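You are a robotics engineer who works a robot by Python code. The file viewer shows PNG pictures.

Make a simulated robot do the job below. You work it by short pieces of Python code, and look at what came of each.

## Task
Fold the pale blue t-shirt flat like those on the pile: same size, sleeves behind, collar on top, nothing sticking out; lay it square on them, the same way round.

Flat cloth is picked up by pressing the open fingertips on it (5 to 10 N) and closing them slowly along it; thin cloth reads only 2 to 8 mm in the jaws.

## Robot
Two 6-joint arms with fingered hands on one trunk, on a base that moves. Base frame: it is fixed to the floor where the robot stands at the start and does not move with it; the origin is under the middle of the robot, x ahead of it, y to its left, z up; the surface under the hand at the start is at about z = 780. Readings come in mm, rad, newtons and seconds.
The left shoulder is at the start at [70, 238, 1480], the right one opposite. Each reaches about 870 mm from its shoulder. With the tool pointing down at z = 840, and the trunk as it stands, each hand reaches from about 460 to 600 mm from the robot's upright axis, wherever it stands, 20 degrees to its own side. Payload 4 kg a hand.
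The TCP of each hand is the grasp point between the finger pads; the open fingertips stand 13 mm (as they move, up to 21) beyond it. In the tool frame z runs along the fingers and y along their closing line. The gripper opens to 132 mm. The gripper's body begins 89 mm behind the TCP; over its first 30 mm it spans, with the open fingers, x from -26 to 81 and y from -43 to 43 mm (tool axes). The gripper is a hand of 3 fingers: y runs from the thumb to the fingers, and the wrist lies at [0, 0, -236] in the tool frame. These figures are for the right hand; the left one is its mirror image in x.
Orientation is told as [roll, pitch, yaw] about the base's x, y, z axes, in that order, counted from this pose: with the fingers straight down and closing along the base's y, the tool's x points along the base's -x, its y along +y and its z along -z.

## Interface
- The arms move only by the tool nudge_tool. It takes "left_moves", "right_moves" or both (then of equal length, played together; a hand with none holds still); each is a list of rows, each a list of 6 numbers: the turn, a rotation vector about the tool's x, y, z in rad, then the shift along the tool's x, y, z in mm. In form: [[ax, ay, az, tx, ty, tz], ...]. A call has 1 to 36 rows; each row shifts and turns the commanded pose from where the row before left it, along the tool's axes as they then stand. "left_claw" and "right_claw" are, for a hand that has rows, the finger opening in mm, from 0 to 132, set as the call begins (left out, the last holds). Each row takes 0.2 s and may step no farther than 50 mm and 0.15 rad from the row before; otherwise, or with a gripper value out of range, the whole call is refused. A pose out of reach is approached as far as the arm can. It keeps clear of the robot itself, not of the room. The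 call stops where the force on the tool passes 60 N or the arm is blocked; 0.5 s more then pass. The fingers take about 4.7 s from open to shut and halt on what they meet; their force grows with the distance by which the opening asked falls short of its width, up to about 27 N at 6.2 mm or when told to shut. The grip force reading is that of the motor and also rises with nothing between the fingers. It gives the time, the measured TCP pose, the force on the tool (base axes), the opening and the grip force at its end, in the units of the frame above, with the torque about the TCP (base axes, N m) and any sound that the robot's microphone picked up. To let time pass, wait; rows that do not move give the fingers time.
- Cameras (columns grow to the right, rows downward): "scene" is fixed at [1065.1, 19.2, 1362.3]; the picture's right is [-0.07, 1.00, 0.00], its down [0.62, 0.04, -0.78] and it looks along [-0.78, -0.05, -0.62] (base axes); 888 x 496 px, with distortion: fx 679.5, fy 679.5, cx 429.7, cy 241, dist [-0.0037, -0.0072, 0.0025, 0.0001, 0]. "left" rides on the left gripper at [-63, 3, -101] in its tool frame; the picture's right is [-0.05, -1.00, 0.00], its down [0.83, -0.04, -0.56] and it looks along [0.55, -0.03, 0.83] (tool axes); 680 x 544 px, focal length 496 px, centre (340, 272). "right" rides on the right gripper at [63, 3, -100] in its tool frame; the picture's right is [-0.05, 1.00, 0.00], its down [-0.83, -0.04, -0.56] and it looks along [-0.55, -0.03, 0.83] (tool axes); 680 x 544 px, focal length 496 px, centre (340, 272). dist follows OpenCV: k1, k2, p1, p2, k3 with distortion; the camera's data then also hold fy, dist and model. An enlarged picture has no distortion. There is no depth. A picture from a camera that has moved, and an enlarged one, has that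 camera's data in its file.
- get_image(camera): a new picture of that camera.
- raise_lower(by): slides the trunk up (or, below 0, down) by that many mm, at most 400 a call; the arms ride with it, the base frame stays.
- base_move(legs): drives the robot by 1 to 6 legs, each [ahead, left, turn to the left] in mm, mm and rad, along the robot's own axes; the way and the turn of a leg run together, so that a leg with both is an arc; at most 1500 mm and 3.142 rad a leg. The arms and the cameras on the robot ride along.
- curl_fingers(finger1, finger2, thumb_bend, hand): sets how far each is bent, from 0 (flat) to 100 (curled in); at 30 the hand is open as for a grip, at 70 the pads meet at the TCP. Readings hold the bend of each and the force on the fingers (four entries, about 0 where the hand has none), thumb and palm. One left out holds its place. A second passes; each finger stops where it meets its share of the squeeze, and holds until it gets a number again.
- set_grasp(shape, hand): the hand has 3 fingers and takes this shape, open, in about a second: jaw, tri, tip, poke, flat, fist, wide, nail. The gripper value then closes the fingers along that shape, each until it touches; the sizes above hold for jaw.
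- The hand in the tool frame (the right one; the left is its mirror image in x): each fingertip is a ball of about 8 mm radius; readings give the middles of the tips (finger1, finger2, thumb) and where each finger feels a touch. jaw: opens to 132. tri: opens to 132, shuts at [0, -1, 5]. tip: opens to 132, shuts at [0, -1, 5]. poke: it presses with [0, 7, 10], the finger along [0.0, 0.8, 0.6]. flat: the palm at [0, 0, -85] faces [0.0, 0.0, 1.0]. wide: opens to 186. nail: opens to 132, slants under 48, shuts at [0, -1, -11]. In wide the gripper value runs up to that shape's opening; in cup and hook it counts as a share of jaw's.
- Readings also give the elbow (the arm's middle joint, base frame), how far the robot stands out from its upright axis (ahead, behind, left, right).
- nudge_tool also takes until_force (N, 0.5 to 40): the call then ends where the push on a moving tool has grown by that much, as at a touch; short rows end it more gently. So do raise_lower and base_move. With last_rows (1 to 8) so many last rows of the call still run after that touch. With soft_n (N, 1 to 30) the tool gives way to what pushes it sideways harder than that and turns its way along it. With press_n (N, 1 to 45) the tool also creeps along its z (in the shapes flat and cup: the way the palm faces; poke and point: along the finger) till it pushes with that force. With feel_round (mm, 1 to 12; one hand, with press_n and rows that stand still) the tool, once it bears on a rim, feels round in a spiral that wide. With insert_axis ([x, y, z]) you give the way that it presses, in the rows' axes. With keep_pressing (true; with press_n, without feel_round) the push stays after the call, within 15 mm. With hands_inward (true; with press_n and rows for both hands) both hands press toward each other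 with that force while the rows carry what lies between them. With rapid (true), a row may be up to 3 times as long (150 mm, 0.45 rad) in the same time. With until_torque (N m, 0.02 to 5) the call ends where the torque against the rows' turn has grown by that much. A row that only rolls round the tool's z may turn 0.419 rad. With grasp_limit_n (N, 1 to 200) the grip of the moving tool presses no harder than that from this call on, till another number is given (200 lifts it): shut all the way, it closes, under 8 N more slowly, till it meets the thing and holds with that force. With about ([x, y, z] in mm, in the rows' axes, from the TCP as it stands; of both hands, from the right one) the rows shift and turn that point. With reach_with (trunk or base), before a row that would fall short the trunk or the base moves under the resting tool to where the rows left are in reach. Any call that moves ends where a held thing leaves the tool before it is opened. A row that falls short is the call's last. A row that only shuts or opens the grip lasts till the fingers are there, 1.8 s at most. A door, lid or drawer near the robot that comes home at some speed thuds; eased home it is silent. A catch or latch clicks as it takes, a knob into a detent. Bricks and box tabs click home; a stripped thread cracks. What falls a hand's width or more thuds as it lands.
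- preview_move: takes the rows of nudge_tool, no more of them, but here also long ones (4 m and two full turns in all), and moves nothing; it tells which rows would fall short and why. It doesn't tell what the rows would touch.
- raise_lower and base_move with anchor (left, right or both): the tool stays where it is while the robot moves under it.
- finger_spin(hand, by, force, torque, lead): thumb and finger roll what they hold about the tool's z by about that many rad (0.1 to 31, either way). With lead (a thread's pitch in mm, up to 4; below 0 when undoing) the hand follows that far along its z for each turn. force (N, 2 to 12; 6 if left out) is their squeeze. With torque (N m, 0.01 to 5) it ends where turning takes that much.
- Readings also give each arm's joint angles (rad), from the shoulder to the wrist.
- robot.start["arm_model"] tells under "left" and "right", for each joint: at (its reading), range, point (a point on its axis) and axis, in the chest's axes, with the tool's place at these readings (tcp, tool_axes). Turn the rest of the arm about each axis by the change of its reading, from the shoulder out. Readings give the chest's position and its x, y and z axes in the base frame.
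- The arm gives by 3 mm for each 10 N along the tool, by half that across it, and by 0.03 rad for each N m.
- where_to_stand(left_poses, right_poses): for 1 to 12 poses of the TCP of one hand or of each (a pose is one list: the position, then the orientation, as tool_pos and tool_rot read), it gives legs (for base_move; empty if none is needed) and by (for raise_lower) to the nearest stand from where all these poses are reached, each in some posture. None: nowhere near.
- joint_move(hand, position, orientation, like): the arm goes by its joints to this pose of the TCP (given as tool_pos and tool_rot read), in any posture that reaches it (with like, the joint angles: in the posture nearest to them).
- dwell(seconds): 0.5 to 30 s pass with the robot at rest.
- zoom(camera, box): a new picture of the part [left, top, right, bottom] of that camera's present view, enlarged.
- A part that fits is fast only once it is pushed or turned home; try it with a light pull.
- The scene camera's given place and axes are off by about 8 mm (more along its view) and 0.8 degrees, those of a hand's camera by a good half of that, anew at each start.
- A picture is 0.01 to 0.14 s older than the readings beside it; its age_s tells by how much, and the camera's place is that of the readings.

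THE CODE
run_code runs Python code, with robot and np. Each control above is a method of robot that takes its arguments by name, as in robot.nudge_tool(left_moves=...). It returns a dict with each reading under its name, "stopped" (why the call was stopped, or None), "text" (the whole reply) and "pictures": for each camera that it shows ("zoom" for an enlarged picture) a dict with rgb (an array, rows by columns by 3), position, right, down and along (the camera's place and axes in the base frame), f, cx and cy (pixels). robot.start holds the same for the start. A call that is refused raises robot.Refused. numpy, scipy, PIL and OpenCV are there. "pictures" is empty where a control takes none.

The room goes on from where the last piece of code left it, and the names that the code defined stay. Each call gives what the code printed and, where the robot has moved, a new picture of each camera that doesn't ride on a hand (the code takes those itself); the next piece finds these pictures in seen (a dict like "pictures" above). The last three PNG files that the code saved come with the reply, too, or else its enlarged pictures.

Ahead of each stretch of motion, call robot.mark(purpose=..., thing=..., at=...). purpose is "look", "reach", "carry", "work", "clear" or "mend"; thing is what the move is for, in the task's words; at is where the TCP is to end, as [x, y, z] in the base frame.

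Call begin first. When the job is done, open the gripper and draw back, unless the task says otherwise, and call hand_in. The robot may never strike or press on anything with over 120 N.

Request:
begin()

```text
The code runs in /workdir/runs/start0.
time: 0.0
left_tool_pos: [480.2, 184.5, 1046.2]
left_tool_rot: [0.0, 0.002, 0.002]
left_contact_force: [0.0, 0.0, 0.0]
left_torque: [0.0, 0.0, 0.0]
left_grip_width: 131.8
left_grasp_force: 0.0
left_shape: jaw
left_bend: [30.0, 30.0, 30.0]
left_finger forces: [0.0, 0.0, 0.0, 0.0, 0.1, 0.1]
left_fingertips: [[-11.4, 74.5, 5.8], [12.5, 74.7, 5.5], [-0.1, -74.5, 3.7]]
left_joint angles: [0.251, -0.18, 0.0, 1.744, -0.19, -1.991, 1.539]
left_elbow: [177.0, 180.0, 1182.0]
right_tool_pos: [526.6, -216.8, 1044.7]
right_tool_rot: [0.0, 0.0, -0.002]
right_contact_force: [0.0, 0.0, 0.0]
right_torque: [0.0, 0.0, 0.0]
right_grip_width: 131.8
right_grasp_force: 0.1
right_shape: jaw
right_bend: [30.0, 30.0, 30.0]
right_finger forces: [0.0, 0.0, 0.1, 0.0, 0.0, 0.1]
right_fingertips: [[11.7, 74.6, 5.4], [-11.7, 74.2, 4.9], [-0.3, -75.4, 4.0]]
right_joint angles: [0.387, -0.059, 0.0, 1.557, -0.059, -1.943, -1.569]
right_elbow: [219.0, -219.0, 1195.0]
trunk travel left (down, up): [-926.0, 14.0]
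robot x, y, heading: [-1.1, -3.5, -0.0]
stands out: [570.0, 240.0, 300.0, 300.0]
chest position: [3.8, -0.2, 1479.8]
chest axes: [[1.0, 0.0, -0.0025], [0.0, 1.0, 0.0001], [0.0025, -0.0001, 1.0]]
at 0 s; pictures: scene
```

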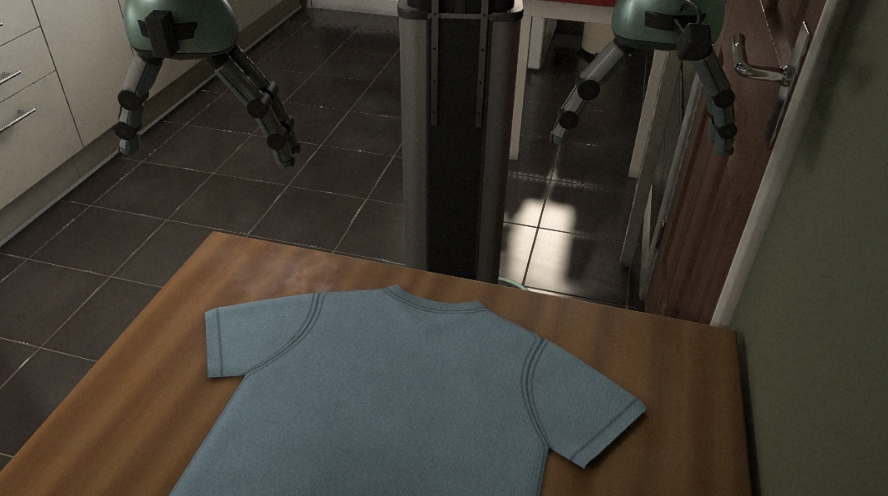

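```python
from PIL import Image
import json
print({k:v for k,v in robot.start.items() if k not in('pictures','text')})
for c in ['scene','left','right']:
    r=robot.get_image(camera=c)
    p=r['pictures'][c]
    Image.fromarray(p['rgb']).save(f'{c}0.png')
    print(c,{k:v for k,v in p.items() if k!='rgb'})
```

```text
{'stopped': None, 'time': 0.0, 'left_tool_pos': [480.2, 184.5, 1046.2], 'left_tool_rot': [0.0, 0.002, 0.002], 'left_contact_force': [0.0, 0.0, 0.0], 'left_torque': [0.0, 0.0, 0.0], 'left_grip_width': 131.8, 'left_grasp_force': 0.0, 'left_shape': 'jaw', 'left_bend': [30.0, 30.0, 30.0], 'left_finger forces': [0.0, 0.0, 0.0, 0.0, 0.1, 0.1], 'left_fingertips': [[-11.4, 74.5, 5.8], [12.5, 74.7, 5.5], [-0.1, -74.5, 3.7]], 'left_joint angles': [0.251, -0.18, 0.0, 1.744, -0.19, -1.991, 1.539], 'left_elbow': [177.0, 180.0, 1182.0], 'right_tool_pos': [526.6, -216.8, 1044.7], 'right_tool_rot': [0.0, 0.0, -0.002], 'right_contact_force': [0.0, 0.0, 0.0], 'right_torque': [0.0, 0.0, 0.0], 'right_grip_width': 131.8, 'right_grasp_force': 0.1, 'right_shape': 'jaw', 'right_bend': [30.0, 30.0, 30.0], 'right_finger forces': [0.0, 0.0, 0.1, 0.0, 0.0, 0.1], 'right_fingertips': [[11.7, 74.6, 5.4], [-11.7, 74.2, 4.9], [-0.3, -75.4, 4.0]], 'right_joint angles': [0.387, -0.059, 0.0, 1.557, -0.059, -1.943, -1.569], 'right_elbow': [219.0, -219.0, 1195.0], 'trunk travel left (down, up)': [-926.0, 14.0], 'robot x, y, heading': [-1.1, -3.5, -0.0], 'stands out': [570.0, 240.0, 300.0, 300.0], 'chest position': [3.8, -0.2, 1479.8], 'chest axes': [[1.0, 0.0, -0.0025], [0.0, 1.0, 0.0001], [0.0025, -0.0001, 1.0]], 'arm_model': {'left': {'at': [0.25133, -0.17977, 0.0, 1.74306, -0.19024, -1.99072, 1.53868], 'range': [[-1.15192, 2.96706], [-0.40143, 2.56563], [0.0, 0.0], [0.03491, 2.51327], [-2.86234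, 2.86234], [-2.00713, 2.00713], [-3.00197, 3.00197]], 'point': [[66.2, 168.1, 0.6], [66.2, 237.9, 0.6], [90.0, 220.7, -91.0], [174.4, 180.5, -297.2], [278.6, 178.3, -282.5], [474.1, 184.9, -194.4], [474.3, 184.9, -249.4]], 'axis': [[0.0, -1.0, 0.0001], [0.968, 0.0, 0.2511], [0.0, 0.0, 0.0], [-0.0449, -0.9839, 0.1732], [-0.9113, -0.0307, -0.4106], [0.0333, -0.9994, 0.0008], [-0.0032, 0.0007, 1.0]], 'slides': [False, False, False, False, False, False, False], 'tcp': [474.9, 184.8, -430.8], 'tool_axes': [[-1.0, -0.0011, -0.0032], [-0.0011, 1.0, -0.0007], [0.0032, -0.0007, -1.0]]}, 'right': {'at': [0.38799, -0.05934, 0.0, 1.55701, -0.05899, -1.9422, -1.56818], 'range': [[-1.15192, 2.96706], [-0.40143, 2.56563], [0.0, 0.0], [0.03491, 2.51327], [-2.86234, 2.86234], [-2.00713, 2.00713], [-3.00197, 3.00197]], 'point': [[66.2, -167.7, 0.6], [66.2, -237.5, 0.6], [102.8, -231.8, -88.1], [215.7, -218.5, -283.9], [320.6, -216.6, -274.5], [520.0, -216.4, -195.6], [520.3, -216.5, -250.6]], 'axis': [[0.0, -1.0, 0.0001], [-0.9247, 0.0, -0.3807], [0.0, 0.0, 0.0], [0.0226, -0.9982, -0.0547], [0.9299, 0.0009, 0.3679], [0.0009, -1.0, 0.0002], [0.0054, -0.0002, -1.0]], 'slides': [False, False, False, False, False, False, False], 'tcp': [521.3, -216.5, -431.9], 'tool_axes': [[-1.0, 0.0017, -0.0054], [0.0017, 1.0, -0.0001], [0.0054, -0.0002, -1.0]]}}}
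scene {'position': array([1065.1,   19.2, 1362.3]), 'right': array([-0.0666,  0.9978,  0.    ]), 'down': array([ 0.6186,  0.0413, -0.7846]), 'along': array([-0.7829, -0.0523, -0.62  ]), 'f': 679.5, 'cx': 429.7, 'cy': 241.0, 'fy': 679.5, 'dist': array([-0.0037, -0.0072,  0.0025,  0.0001,  0.    ]), 'model': 'radial', 'age_s': 0.023}
left {'position': array([ 543.7,  189.2, 1147.5]), 'right': array([ 0.0521, -0.9987,  0.0011]), 'down': array([-0.8294, -0.0427,  0.5569]), 'along': array([-0.5561, -0.0299, -0.8306]), 'f': 495.5, 'cx': 340.0, 'cy': 272.0, 'age_s': 0.035}
right {'position': array([ 463.8, -213.2, 1146.2]), 'right': array([ 5.480e-02,  9.985e-01, -6.000e-04]), 'down': array([ 0.8304, -0.0452,  0.5553]), 'along': array([ 0.5545, -0.0309, -0.8317]), 'f': 495.5, 'cx': 340.0, 'cy': 272.0, 'age_s': 0.02}
at 0 s; pictures: scene0.png, left0.png, right0.png
```

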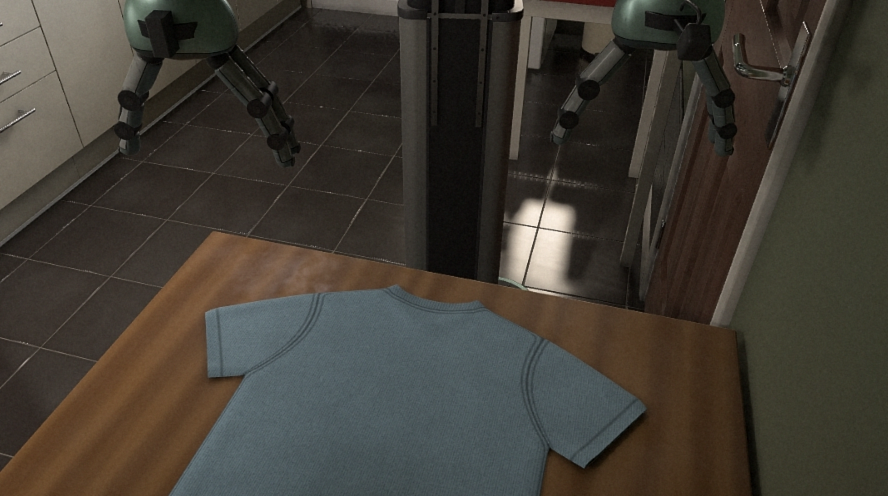

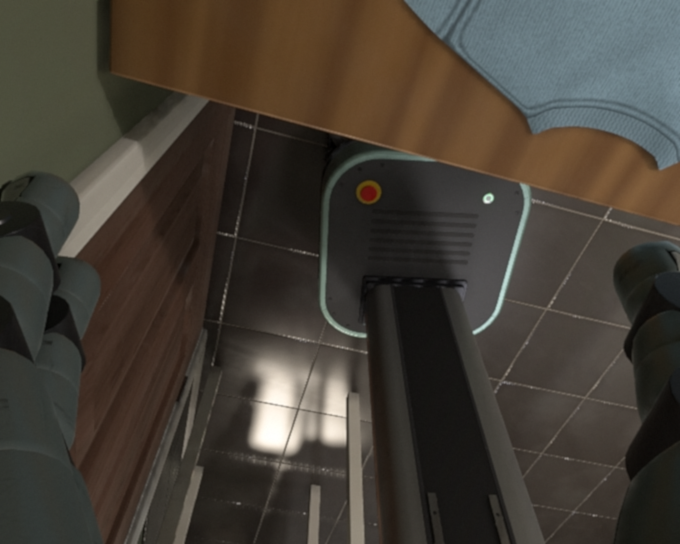

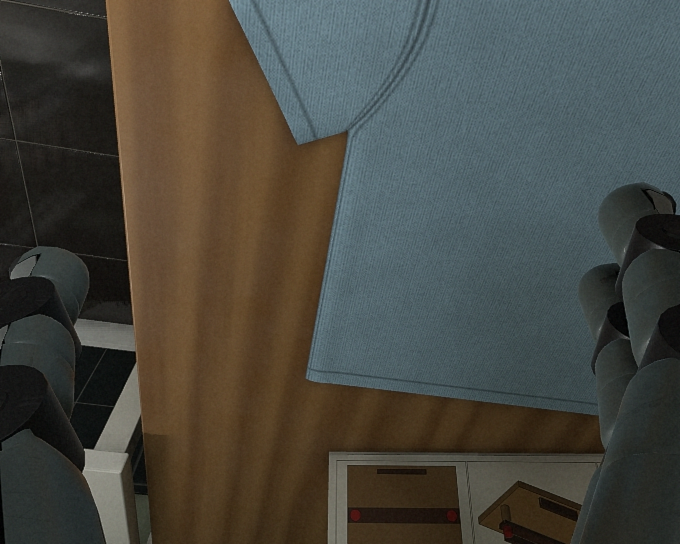

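```python
import cv2
def ray(p,u,v):
    x=(u-p['cx'])/p['f']; y=(v-p['cy'])/p.get('fy',p['f'])
    if 'dist' in p and p['dist'] is not None:
        K=np.array([[p['f'],0,p['cx']],[0,p.get('fy',p['f']),p['cy']],[0,0,1.]])
        x,y=cv2.undistortPoints(np.array([[[u,v]]],float),K,np.array(p['dist'],float))[0,0]
    return np.array(p['along'])+x*np.array(p['right'])+y*np.array(p['down'])
def px(p,u,v,z=780):
    d=ray(p,u,v); o=np.array(p['position']); return o+d*(z-o[2])/d[2]
def proj(p,P):
    Q=np.asarray(P,float)-np.array(p['position'])
    zz=Q@np.array(p['along']); x=Q@np.array(p['right'])/zz; y=Q@np.array(p['down'])/zz
    if p.get('dist') is not None:
        k1,k2,p1,p2,k3=p['dist']; r2=np.minimum(x*x+y*y,2); s=1+k1*r2+k2*r2**2+k3*r2**3
        x,y=x*s+2*p1*x*y+p2*(r2+2*x*x), y*s+p1*(r2+2*y*y)+2*p2*x*y
    u=p['f']*x+p['cx']; v=p.get('fy',p['f'])*y+p['cy']
    return np.where(zz>1,u,-1e4),np.where(zz>1,v,-1e4)
def ortho(p,xr=(200,1500),yr=(-700,600),z=780,s=1.0,grid=100):
    # picture: up=+x, left=+y
    xs=np.arange(xr[1],xr[0],-1/s); ys=np.arange(yr[1],yr[0],-1/s)
    X,Y=np.meshgrid(xs,ys,indexing='ij')
    u,v=proj(p,np.stack([X,Y,np.full_like(X,z)],-1))
    im=cv2.remap(p['rgb'],u.astype(np.float32),v.astype(np.float32),cv2.INTER_LINEAR)
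    if grid: im=dgrid(im,xr,yr,s,grid)
    return im
def dgrid(im,xr,yr,s,grid):
    im=im.copy(); ov=im.copy()
    for x in range(int(np.ceil(xr[0]/grid))*grid,int(xr[1]),grid):
        r=int((xr[1]-x)*s); cv2.line(ov,(0,r),(im.shape[1],r),(255,255,0),1); cv2.putText(im,str(x),(2,r-2),0,0.4,(255,255,0),1);cv2.putText(ov,str(x),(2,r-2),0,0.4,(255,255,0),1)
    for y in range(int(np.ceil(yr[0]/grid))*grid,int(yr[1]),grid):
        c=int((yr[1]-y)*s); cv2.line(ov,(c,0),(c,im.shape[0]),(255,255,0),1); cv2.putText(im,str(y),(c+2,12),0,0.4,(255,255,0),1);cv2.putText(ov,str(y),(c+2,12),0,0.4,(255,255,0),1)
    return cv2.addWeighted(im,0.7,ov,0.3,0)
def pic(c):
    return robot.get_image(camera=c)['pictures'][c]
def save(im,n): Image.fromarray(im).save(n+'.png')
P0={c:pic(c) for c in ['scene','left','right']}
save(ortho(P0['scene'],s=.7),'o1'); save(ortho(P0['right'],s=.7),'o2')
z=robot.zoom(camera='right',box=[320,424,620,544])['pictures']['zoom']
save(z['rgb'],'z')
```

```text
at 0 s; pictures: o1.png, o2.png, z.png
```

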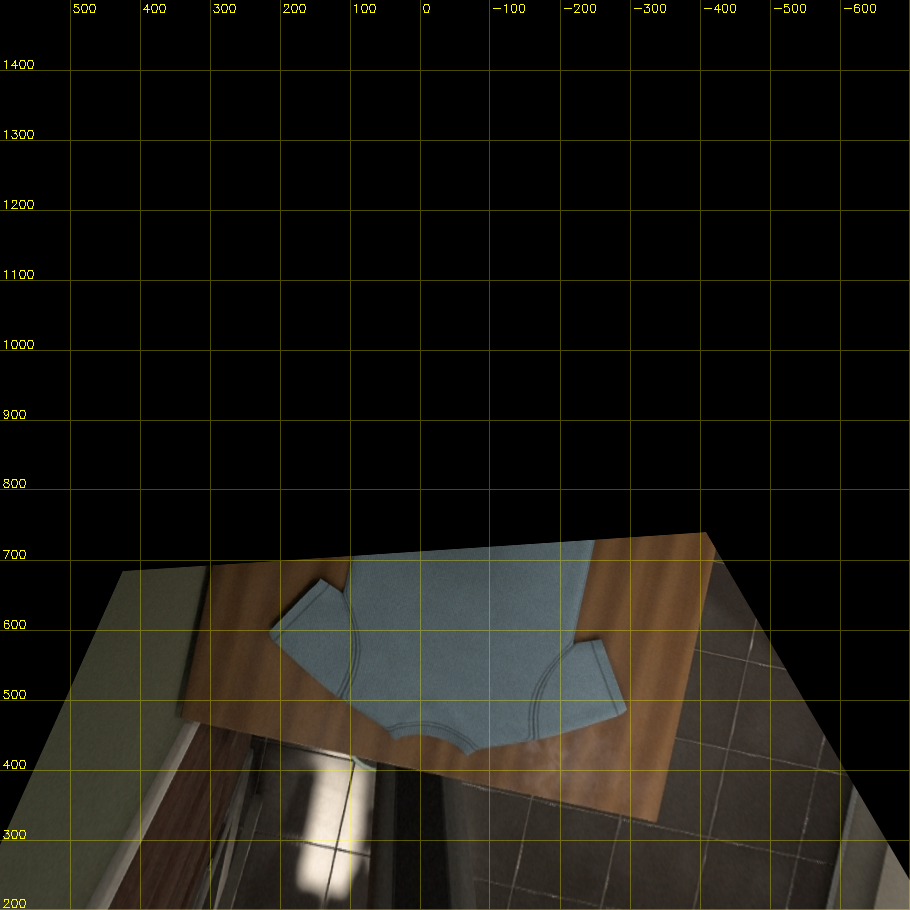

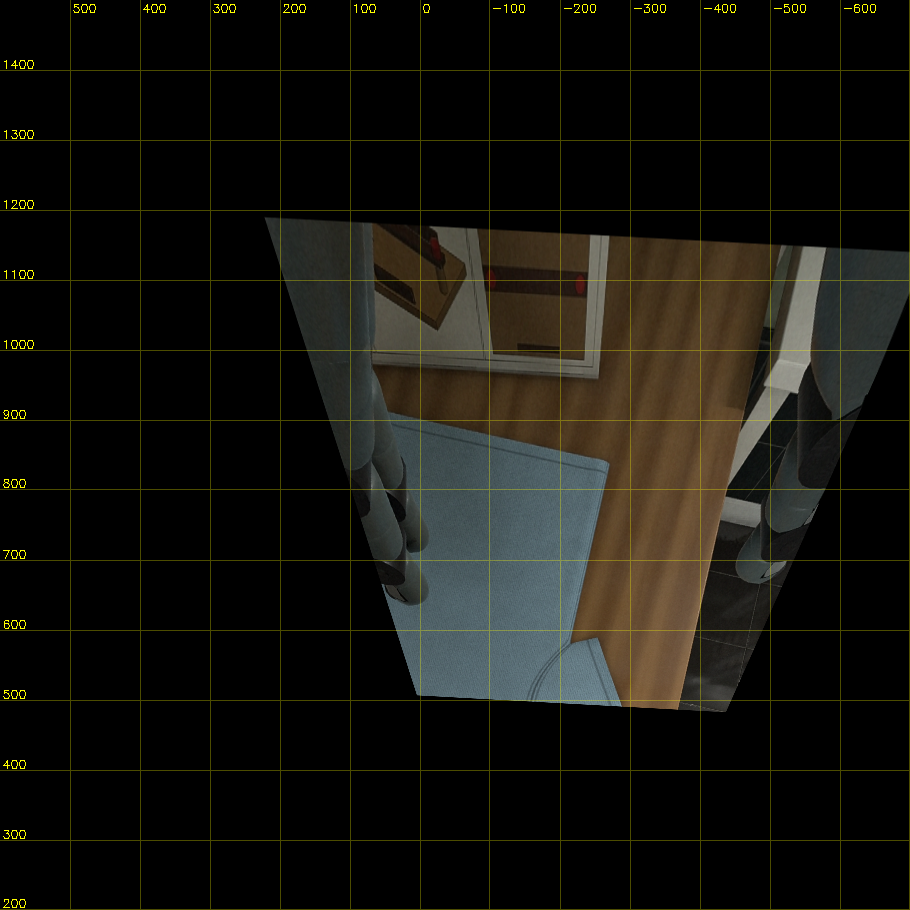

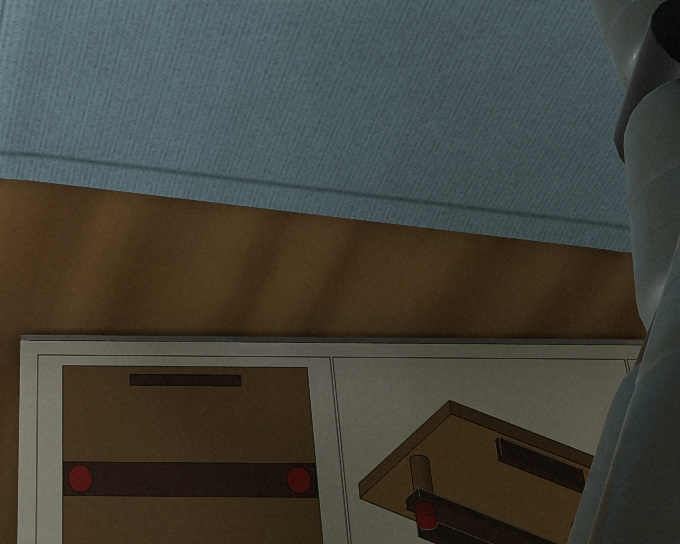

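```python
z=robot.zoom(camera='scene',box=[330,250,550,373])['pictures']['zoom']; save(z['rgb'],'z1')
z=robot.zoom(camera='left',box=[480,40,680,200])['pictures']['zoom']; save(z['rgb'],'z2')
z=robot.zoom(camera='right',box=[0,290,300,544])['pictures']['zoom']; save(z['rgb'],'z3')
```

```text
at 0 s; pictures: z1.png, z2.png, z3.png
```

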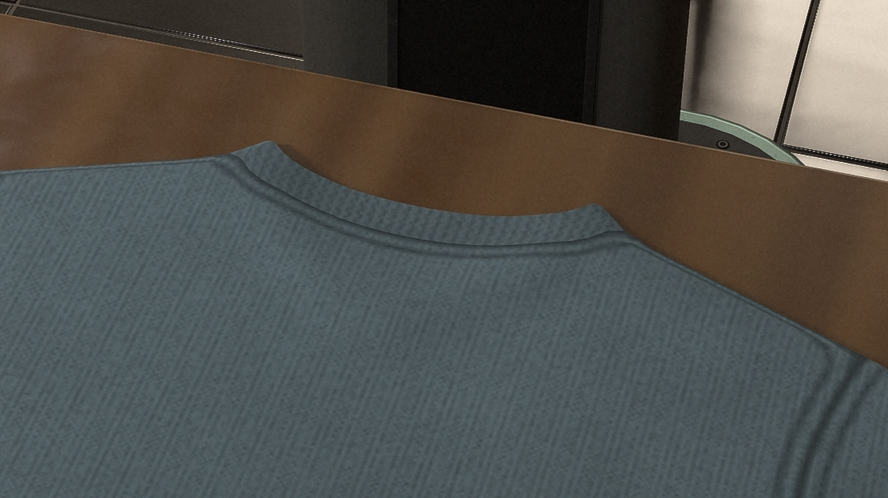

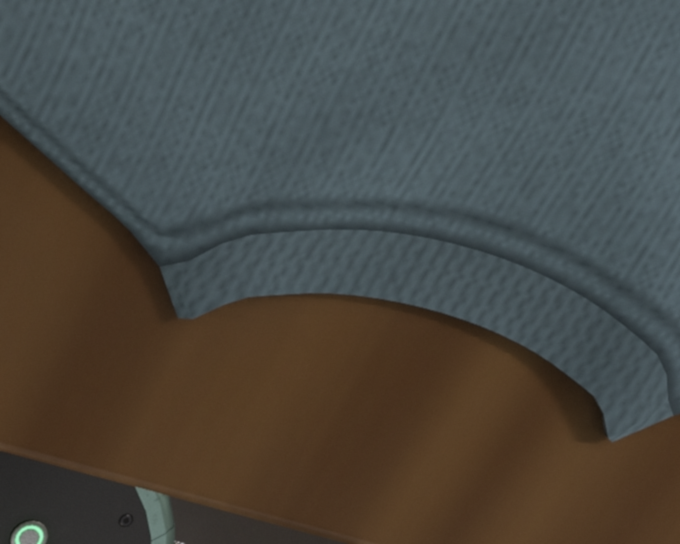

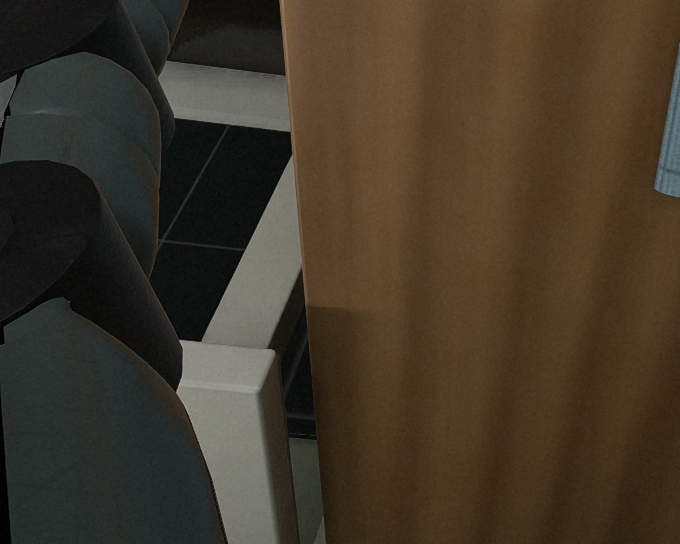

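```python
from scipy.spatial.transform import Rotation as Rot, Slerp
R0=np.diag([-1.,1,-1])
def Rm(rpy): return Rot.from_euler('xyz',rpy).as_matrix()@R0
def rpy_of(R): return Rot.from_matrix(R@R0).as_euler('xyz')
S=dict(robot.start)
def upd(r):
    global S
    for k,v in r.items():
        if k not in('pictures',): S[k]=v
    return r
def pose(h): return np.array(S[h+'_tool_pos'],float),Rm(S[h+'_tool_rot'])
def rows_from(p,R,poses):
    rows=[]
    for q,Q in poses:
        rows.append(list(Rot.from_matrix(R.T@Q).as_rotvec())+list(R.T@(np.asarray(q)-p)))
        p,R=np.asarray(q,float),Q
    return [[float(x) for x in r] for r in rows]
def line(p,R,q,Q,n=None,step=35,astep=0.11,ease=True):
    p=np.asarray(p,float);q=np.asarray(q,float)
    d=np.linalg.norm(q-p); rv=Rot.from_matrix(R.T@Q).as_rotvec(); a=np.linalg.norm(rv)
    if n is None: n=max(1,int(np.ceil(max(d/step,a/astep)*(1.2 if ease else 1))))
    out=[]
    for i in range(1,n+1):
        t=i/n
        if ease: t=0.5*t+0.5*(0.5-0.5*np.cos(np.pi*t))
        out.append((p+(q-p)*t,R@Rot.from_rotvec(rv*t).as_matrix()))
    return out
def show(r=None):
    for h in('left','right'):
        print(h,S[h+'_tool_pos'],S[h+'_tool_rot'],'F',S[h+'_contact_force'],'w',S[h+'_grip_width'],'g',S[h+'_grasp_force'],'q',S[h+'_joint angles'])
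    print('t',S['time'],'stopped',S['stopped'],'base',S['robot x, y, heading'],'trunk',S['trunk travel left (down, up)'])
p,R=pose('right')
rows=rows_from(p,R,line(p,R,[620,-200,1130],Rm([0,-0.5,0])))
print(robot.preview_move(right_moves=rows)['text'])
robot.mark(purpose='look',thing='the pile',at=[620,-200,1130])
r=upd(robot.nudge_tool(right_moves=rows)); show(); print(r['text'])
P1=pic('right'); save(P1['rgb'],'r1'); save(ortho(P1,xr=(600,2000),yr=(-900,500),s=.65),'o1')
```

```text
every row is in reach
right fingertips at the last pose, as now bent (base frame): [[611.0, -126.0, 1121.0], [632.0, -126.0, 1133.0], [621.0, -275.0, 1128.0]]
left [480.4, 184.4, 1046.3] [0.0, 0.003, 0.002] F [-0.1, 0.2, -0.3] w 131.8 g 0.1 q [0.253, -0.18, 0.0, 1.742, -0.19, -1.991, 1.539]
right [618.2, -199.9, 1131.6] [0.002, -0.499, -0.004] F [0.3, 0.0, -0.5] w 131.8 g 0.1 q [0.391, -0.127, 0.0, 1.744, -0.127, -1.63, -1.59]
t 2.3 stopped None base [-1.1, -3.5, -0.0] trunk [-926.0, 14.0]
time: 2.3
left_tool_pos: [480.4, 184.4, 1046.3]
left_tool_rot: [0.0, 0.003, 0.002]
left_contact_force: [-0.1, 0.2, -0.3]
left_torque: [-0.01, -0.01, -0.01]
left_grip_width: 131.8
left_grasp_force: 0.1
left_shape: jaw
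left_bend: [30.0, 30.0, 30.0]
left_finger forces: [0.0, 0.0, 0.0, 0.0, 0.1, 0.0]
left_fingertips: [[-11.4, 74.5, 5.8], [12.5, 74.7, 5.5], [-0.1, -74.5, 3.7]]
left_joint angles: [0.253, -0.18, 0.0, 1.742, -0.19, -1.991, 1.539]
left_elbow: [178.0, 180.0, 1182.0]
right_tool_pos: [618.2, -199.9, 1131.6]
right_tool_rot: [0.002, -0.499, -0.004]
right_contact_force: [0.3, 0.0, -0.5]
right_torque: [0.01, 0.01, -0.02]
right_grip_width: 131.8
right_grasp_force: 0.1
right_shape: jaw
right_bend: [30.0, 30.0, 30.0]
right_finger forces: [0.1, 0.1, 0.0, 0.0, 0.0, 0.1]
right_fingertips: [[11.7, 74.6, 5.4], [-11.7, 74.2, 4.9], [-0.3, -75.4, 4.0]]
right_joint angles: [0.391, -0.127, 0.0, 1.744, -0.127, -1.63, -1.59]
right_elbow: [219.0, -197.0, 1198.0]
right joints allow a turn about the tool's z of: [4.538, -1.396]
trunk travel left (down, up): [-926.0, 14.0]
robot x, y, heading: [-1.1, -3.5, -0.0]
stands out: [640.0, 240.0, 300.0, 300.0]
chest position: [3.8, -0.1, 1479.8]
chest axes: [[1.0, 0.0, -0.0026], [0.0, 1.0, 0.0001], [0.0026, -0.0001, 1.0]]
at 2 s; pictures: scene, r1.png, o1.png
```

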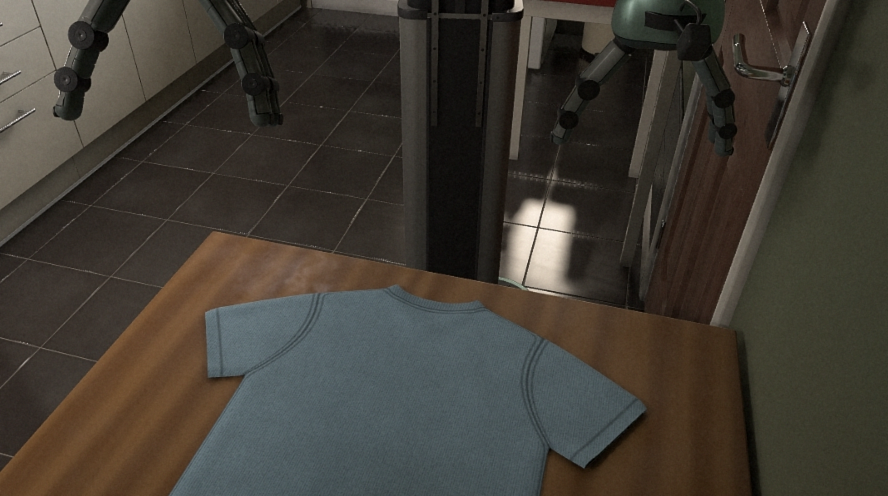

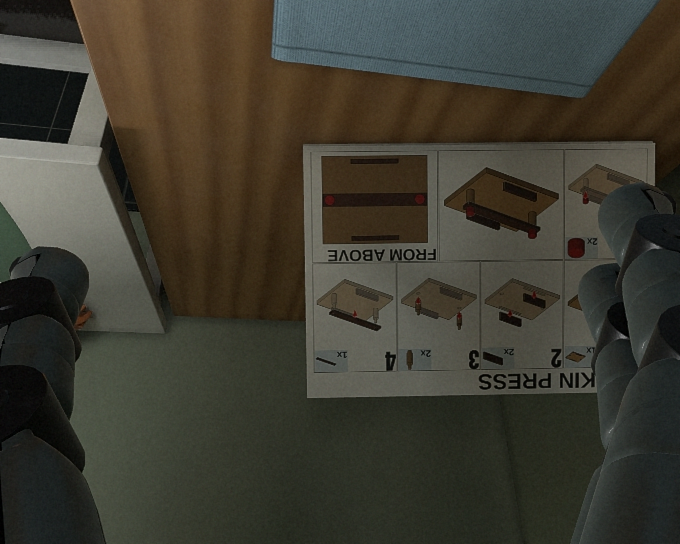

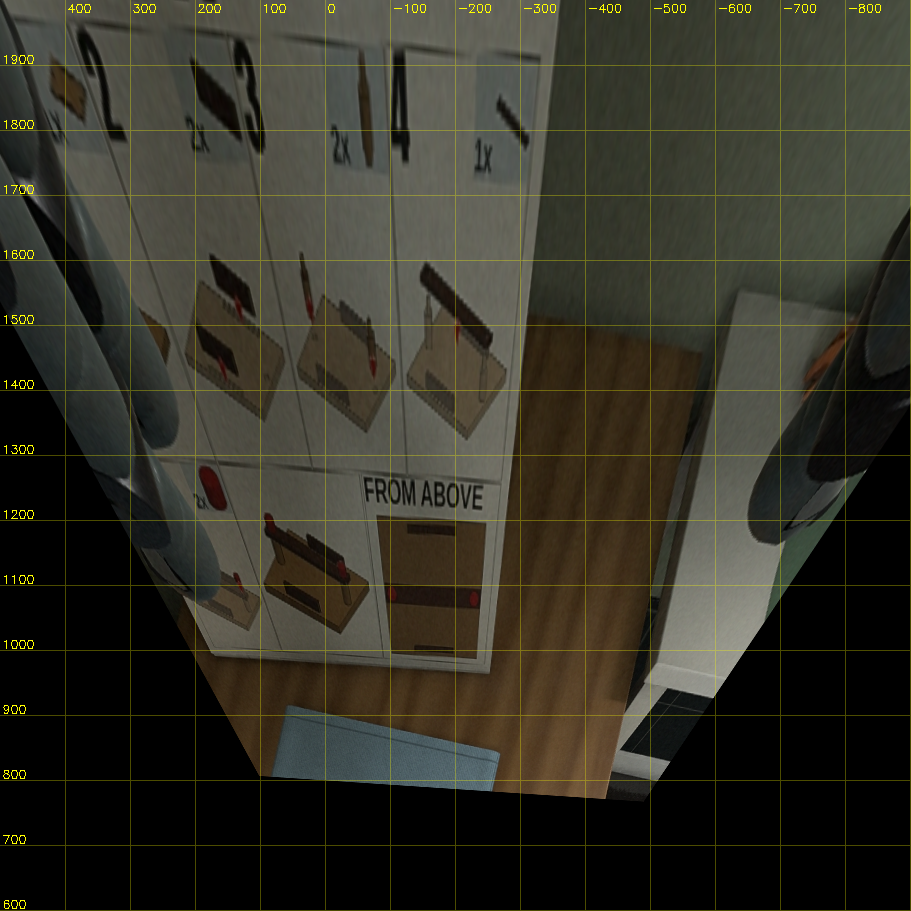

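```python
p,R=pose('right')
tgt=[600,-310,1150]
rows=rows_from(p,R,line(p,R,tgt,Rm([0,-0.5,-0.75])))
print(robot.preview_move(right_moves=rows)['text'])
robot.mark(purpose='look',thing='the pile',at=tgt)
r=upd(robot.nudge_tool(right_moves=rows)); show()
P2=pic('right'); save(P2['rgb'][::-1,::-1].copy(),'r1'); save(ortho(P2,xr=(300,1700),yr=(-1500,-100),s=.65),'o1')
```

```text
every row is in reach
right fingertips at the last pose, as now bent (base frame): [[645.0, -250.0, 1140.0], [660.0, -265.0, 1151.0], [551.0, -366.0, 1146.0]]
left [480.5, 184.0, 1046.3] [0.0, 0.003, 0.002] F [0.0, 0.2, 0.3] w 131.8 g 0.0 q [0.253, -0.18, 0.0, 1.742, -0.19, -1.991, 1.539]
right [600.8, -309.9, 1149.3] [0.002, -0.506, -0.747] F [0.3, -0.2, -0.3] w 131.8 g 0.0 q [0.449, -0.019, 0.0, 1.724, -0.361, -1.768, -0.963]
t 4.5 stopped None base [-1.1, -3.5, -0.0] trunk [-926.0, 14.0]
at 4 s; pictures: scene, r1.png, o1.png
```

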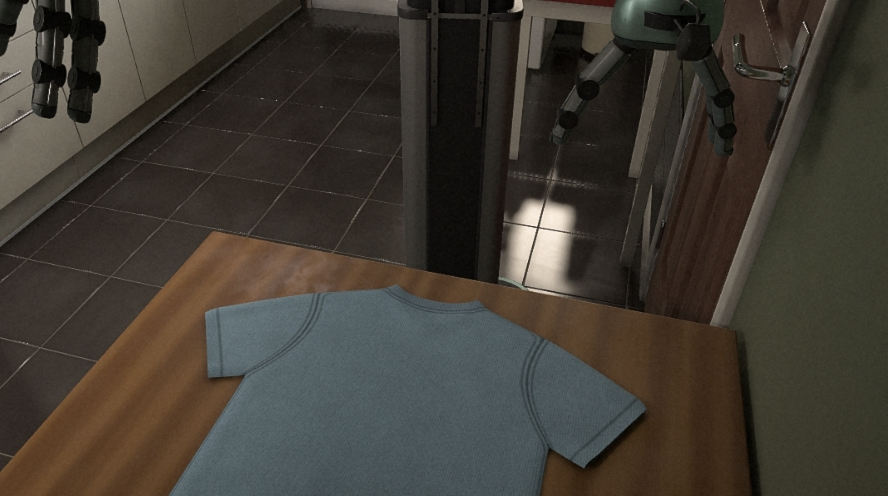

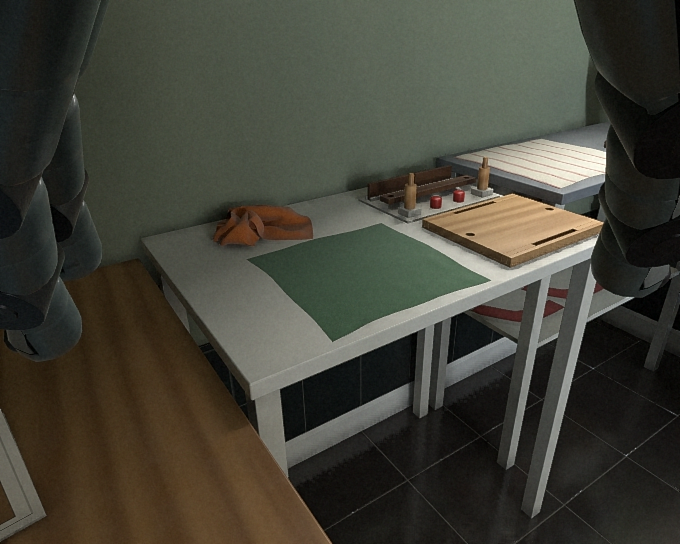

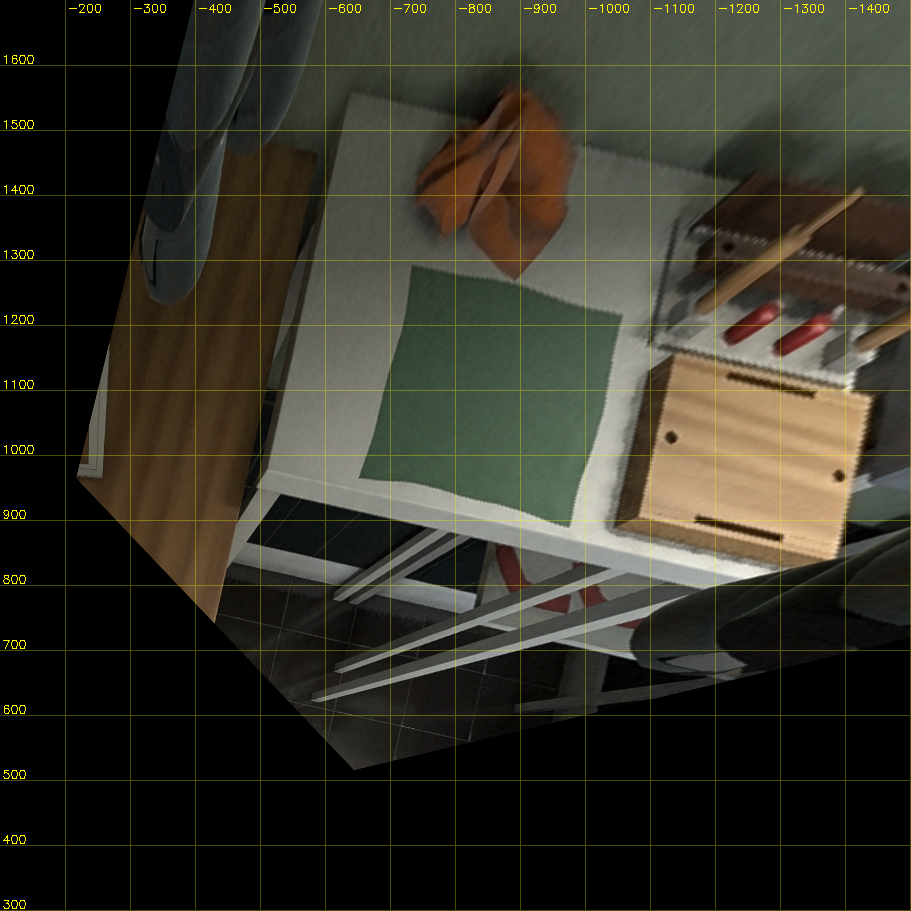

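```python
z=robot.zoom(camera='right',box=[40,310,280,460])['pictures']['zoom']; save(z['rgb'][::-1,::-1].copy(),'z1')
z=robot.zoom(camera='right',box=[40,170,260,300])['pictures']['zoom']; save(z['rgb'][::-1,::-1].copy(),'z2')
z=robot.zoom(camera='scene',box=[480,0,720,134])['pictures']['zoom']; save(z['rgb'],'z3')
```

```text
at 4 s; pictures: z1.png, z2.png, z3.png
```

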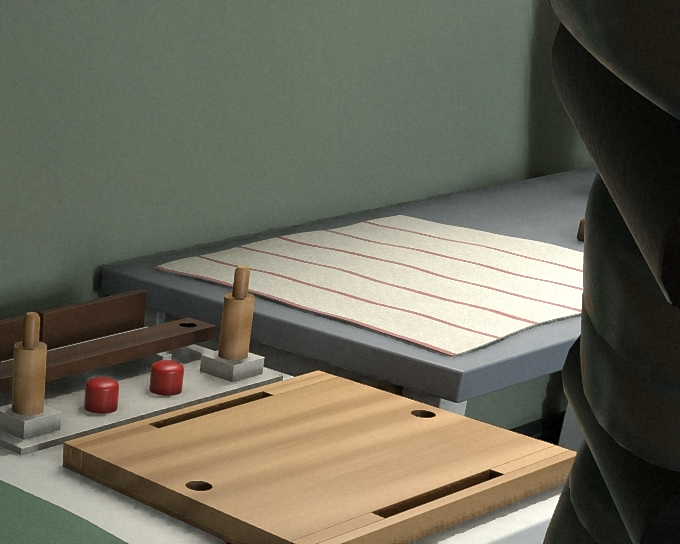

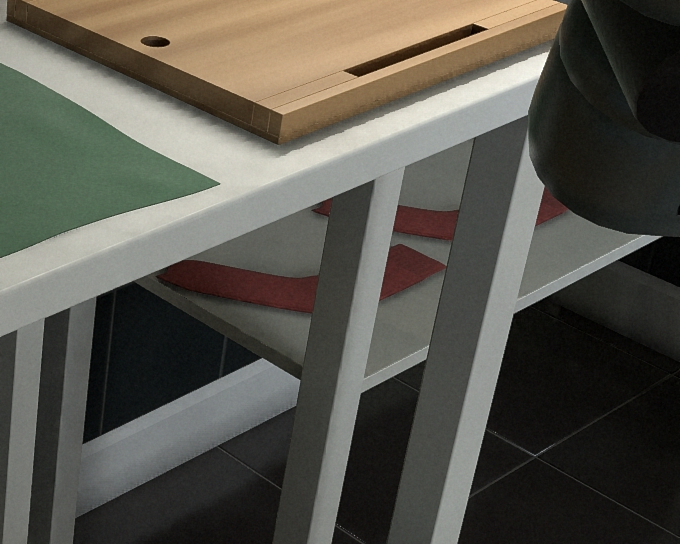

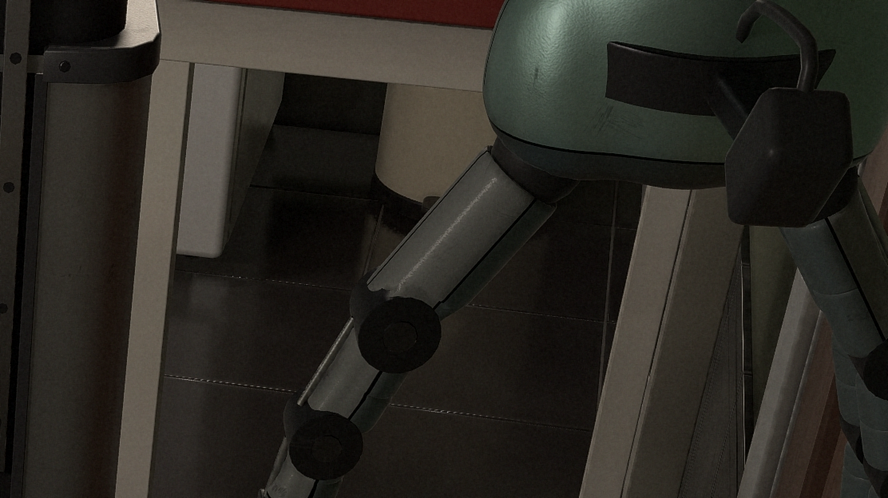

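```python
p,R=pose('right')
tgt=[490,-430,1170]
rows=rows_from(p,R,line(p,R,tgt,Rm([0,-0.6,-1.65])))
print(robot.preview_move(right_moves=rows)['text'])
robot.mark(purpose='look',thing='the pile',at=tgt)
r=upd(robot.nudge_tool(right_moves=rows)); show()
P3=pic('right'); save(P3['rgb'][::-1,::-1].copy(),'r1')
```

```text
right hand would fall short: row 7, 8, 9, 10 (row 7: joint 5 at its end (1 is at the shoulder); short by 9.0 mm and 0.052 rad; no clear posture reaches the last pose from here; it does with the base 71.0 mm ahead and 71.0 to the left; it does with the tool turned by [-0.017, -0.209, 0.14] rad about the base axes; with reach_with the robot looks for a place from which the rows are in reach)
right fingertips at the last pose, as now bent (base frame): [[564.0, -429.0, 1159.0], [563.0, -449.0, 1173.0], [415.0, -427.0, 1167.0]]
left [480.3, 184.1, 1046.4] [0.0, 0.003, 0.002] F [-0.1, -0.2, -0.1] w 131.8 g 0.0 q [0.253, -0.18, 0.0, 1.742, -0.19, -1.991, 1.539]
right [523.9, -393.6, 1162.8] [-0.012, -0.572, -1.368] F [0.2, 0.1, -0.4] w 131.8 g 0.0 q [0.415, 0.105, 0.0, 1.791, -0.517, -2.014, -0.504]
t 6.3 stopped None base [-1.1, -3.5, -0.0] trunk [-926.0, 14.0]
at 6 s; pictures: scene, r1.png
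```

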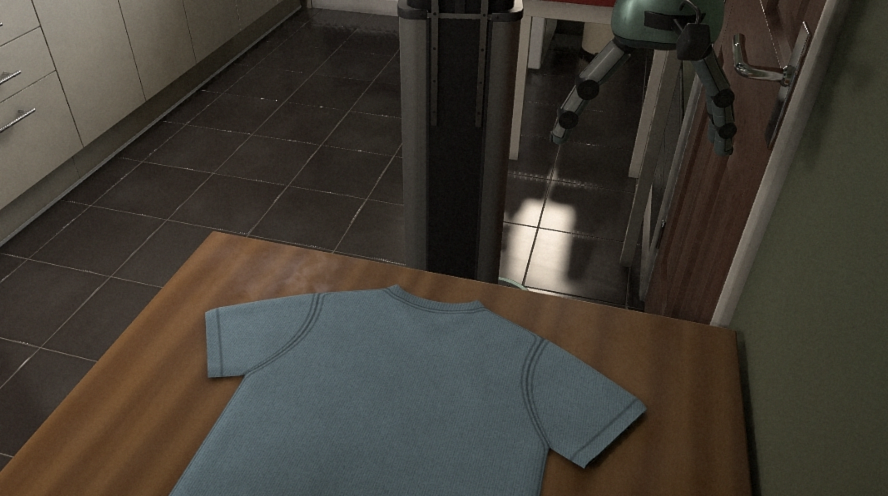

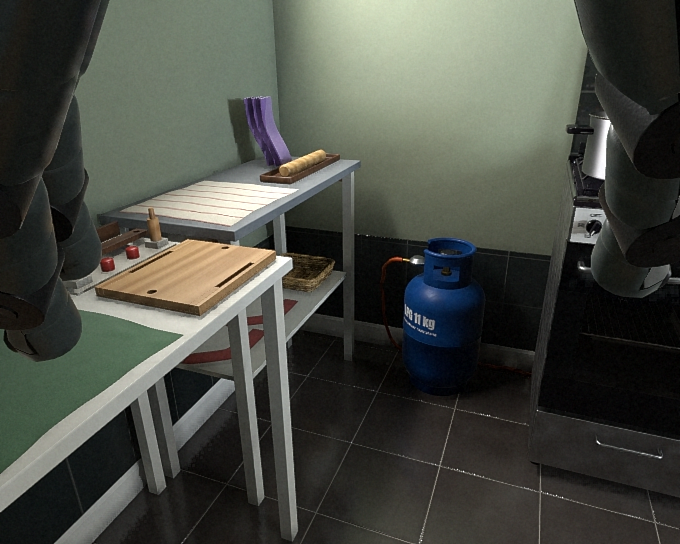

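```python
from scipy.optimize import least_squares
AM=robot.start['arm_model']
def fk(h,q,chest=None,full=False):
    m=AM[h]; R=np.eye(3); t=np.zeros(3); pts=[]
    for i in range(7):
        a=np.array(m['axis'][i]); pt=np.array(m['point'][i]); pts.append(R@pt+t)
        if np.linalg.norm(a)<.5: continue
        Ri=Rot.from_rotvec(a/np.linalg.norm(a)*(q[i]-m['at'][i])).as_matrix()
        t=R@(pt-Ri@pt)+t; R=R@Ri
    if chest is None: chest=(np.array(S['chest position']),np.array(S['chest axes']).T)
    c,C=chest
    p=C@(R@np.array(m['tcp'])+t)+c; Q=C@R@np.array(m['tool_axes']).T
    if full: return p,Q,[C@x+c for x in pts]
    return p,Q
IDX=[0,1,3,4,5,6]
def ik(h,p,Q,q0=None,chest=None):
    m=AM[h]; q0=np.array(S[h+'_joint angles'] if q0 is None else q0,float)
    lo=np.array([m['range'][i][0] for i in IDX]); hi=np.array([m['range'][i][1] for i in IDX])
    def f(x):
        q=np.zeros(7); q[IDX]=x; a,A=fk(h,q,chest)
        return np.r_[a-p,200*Rot.from_matrix(A.T@Q).as_rotvec()]
    s=least_squares(f,np.clip(q0[IDX],lo+1e-3,hi-1e-3),bounds=(lo,hi),max_nfev=40)
    q=np.zeros(7); q[IDX]=s.x
    return q,np.linalg.norm(s.fun),np.min(np.minimum(s.x-lo,hi-s.x))
print(fk('right',S['right_joint angles'])[0],S['right_tool_pos'])
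CAM={'right':np.array([63,3,-100.]),'left':np.array([-63,3,-101.])}
for t in [([760,-400,1450],[0,-0.4,0.55]),([720,-450,1400],[0,-0.4,0.6]),([700,-480,1350],[0,-0.45,0.65]),([760,-350,1550],[0,-0.5,0.45]),([750,-420,1330],[0,-0.4,0.55]),([780,-400,1450],[0,-0.6,0.55])]:
    q,e,mg=ik('right',np.array(t[0]),Rm(t[1]),q0=[.8,0,0,1.2,0,-1.6,-1.9]); print(t,q.round(2),round(e,1),round(mg,2),(np.array(t[0])+Rm(t[1])@CAM['right']).round())
# card corners
print(px(P1,303,144),px(P1,655,142),ray(P1,307,397),P1['position'])
```

```text
[ 521.17829803 -393.70137155 1165.09615455] [523.9, -393.6, 1162.8]
([760, -400, 1450], [0, -0.4, 0.55]) [ 1.77  0.32  0.    0.19  0.24 -1.59 -2.38] 22.4 0.15 [ 676. -448. 1518.]
([720, -450, 1400], [0, -0.4, 0.6]) [ 1.7   0.42  0.    0.19  0.29 -1.64 -2.54] 5.1 0.15 [ 638. -502. 1468.]
([700, -480, 1350], [0, -0.45, 0.65]) [ 1.45  0.52  0.    0.47  0.47 -1.73 -2.6 ] 0.0 0.28 [ 618. -538. 1413.]
([760, -350, 1550], [0, -0.5, 0.45]) [ 1.92  0.24  0.    0.19  0.23 -1.62 -2.19] 20.1 0.15 [ 666. -392. 1608.]
([750, -420, 1330], [0, -0.4, 0.55]) [ 1.58  0.36  0.    0.19  0.31 -1.5  -2.46] 5.8 0.15 [ 666. -468. 1398.]
([780, -400, 1450], [0, -0.6, 0.55]) [ 1.74  0.36  0.    0.19  0.4  -1.48 -2.42] 14.3 0.15 [ 686. -454. 1497.]
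[ 964.75043    -251.80668535  780.        ] [994.66550824 175.23846203 780.        ] [ 0.99859263 -0.10962916 -0.24280323] [ 514.8 -196.2 1190.5]
at 6 s; pictures: none, as the robot has not moved
```

```python
p,R=pose('right')
tgt=[700,-480,1350]
rows=rows_from(p,R,line(p,R,tgt,Rm([0,-0.35,0.65]),astep=.13))
t=robot.preview_move(right_moves=rows)['text']; print(t)
if t.startswith('every row'):
    robot.mark(purpose='look',thing='the pile',at=tgt)
    r=upd(robot.nudge_tool(right_moves=rows)); show()
    P4=pic('right'); save(P4['rgb'][::-1,::-1].copy(),'r1')
```

```text
every row is in reach
right fingertips at the last pose, as now bent (base frame): [[648.0, -427.0, 1342.0], [666.0, -413.0, 1350.0], [747.0, -538.0, 1347.0]]
left [480.3, 183.3, 1046.4] [0.0, 0.003, 0.002] F [-0.1, 0.4, 0.2] w 131.8 g 0.0 q [0.251, -0.182, 0.0, 1.745, -0.192, -1.991, 1.538]
right [700.8, -480.8, 1348.1] [-0.005, -0.349, 0.642] F [0.1, 0.0, -0.4] w 131.8 g 0.1 q [1.559, 0.476, 0.0, 0.318, 0.319, -1.703, -2.618]
t 10.6 stopped None base [-1.1, -3.5, -0.0] trunk [-926.0, 14.0]
at 11 s; pictures: scene, r1.png
```

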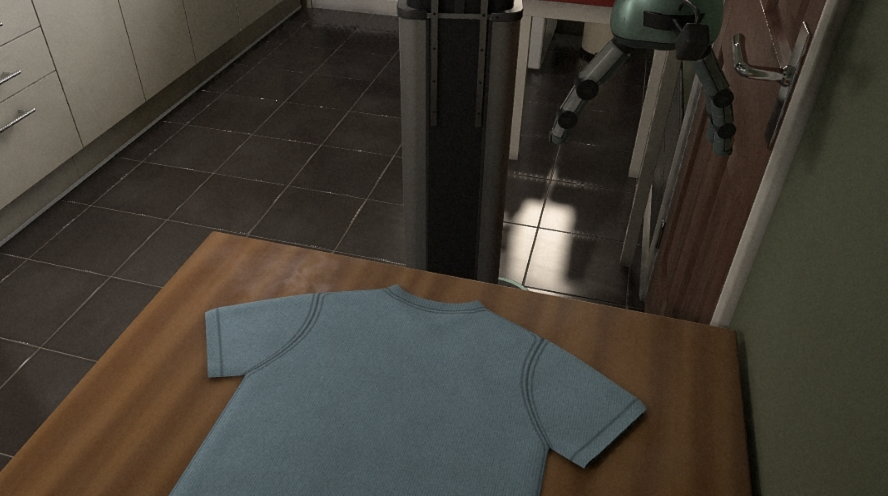

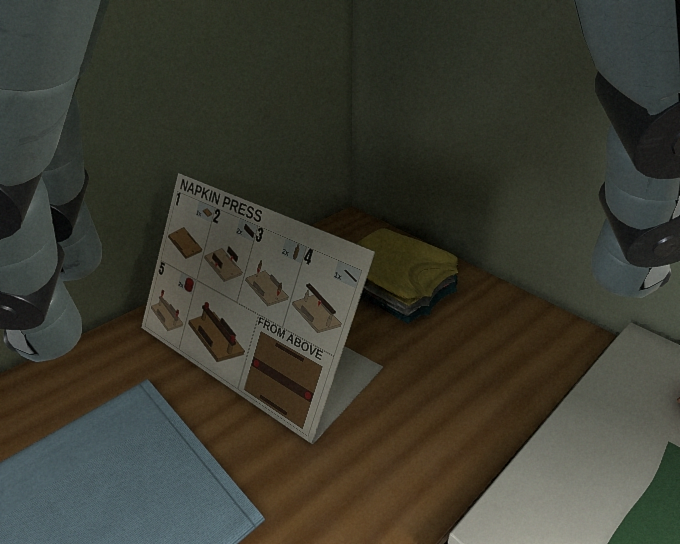

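```python
Z4=robot.zoom(camera='right',box=[205,205,345,325])['pictures']['zoom']
def bright(im,g=2.2): return np.clip(im.astype(float)*g,0,255).astype(np.uint8)
save(bright(Z4['rgb'][::-1,::-1]),'z1')
save(bright(ortho(P4,xr=(600,1800),yr=(-800,400),s=.75),1.7),'o1')
save(bright(ortho(Z4,xr=(1200,1650),yr=(-350,100),z=830,s=2,grid=50)),'o2')
```

```text
at 11 s; pictures: z1.png, o1.png, o2.png
```

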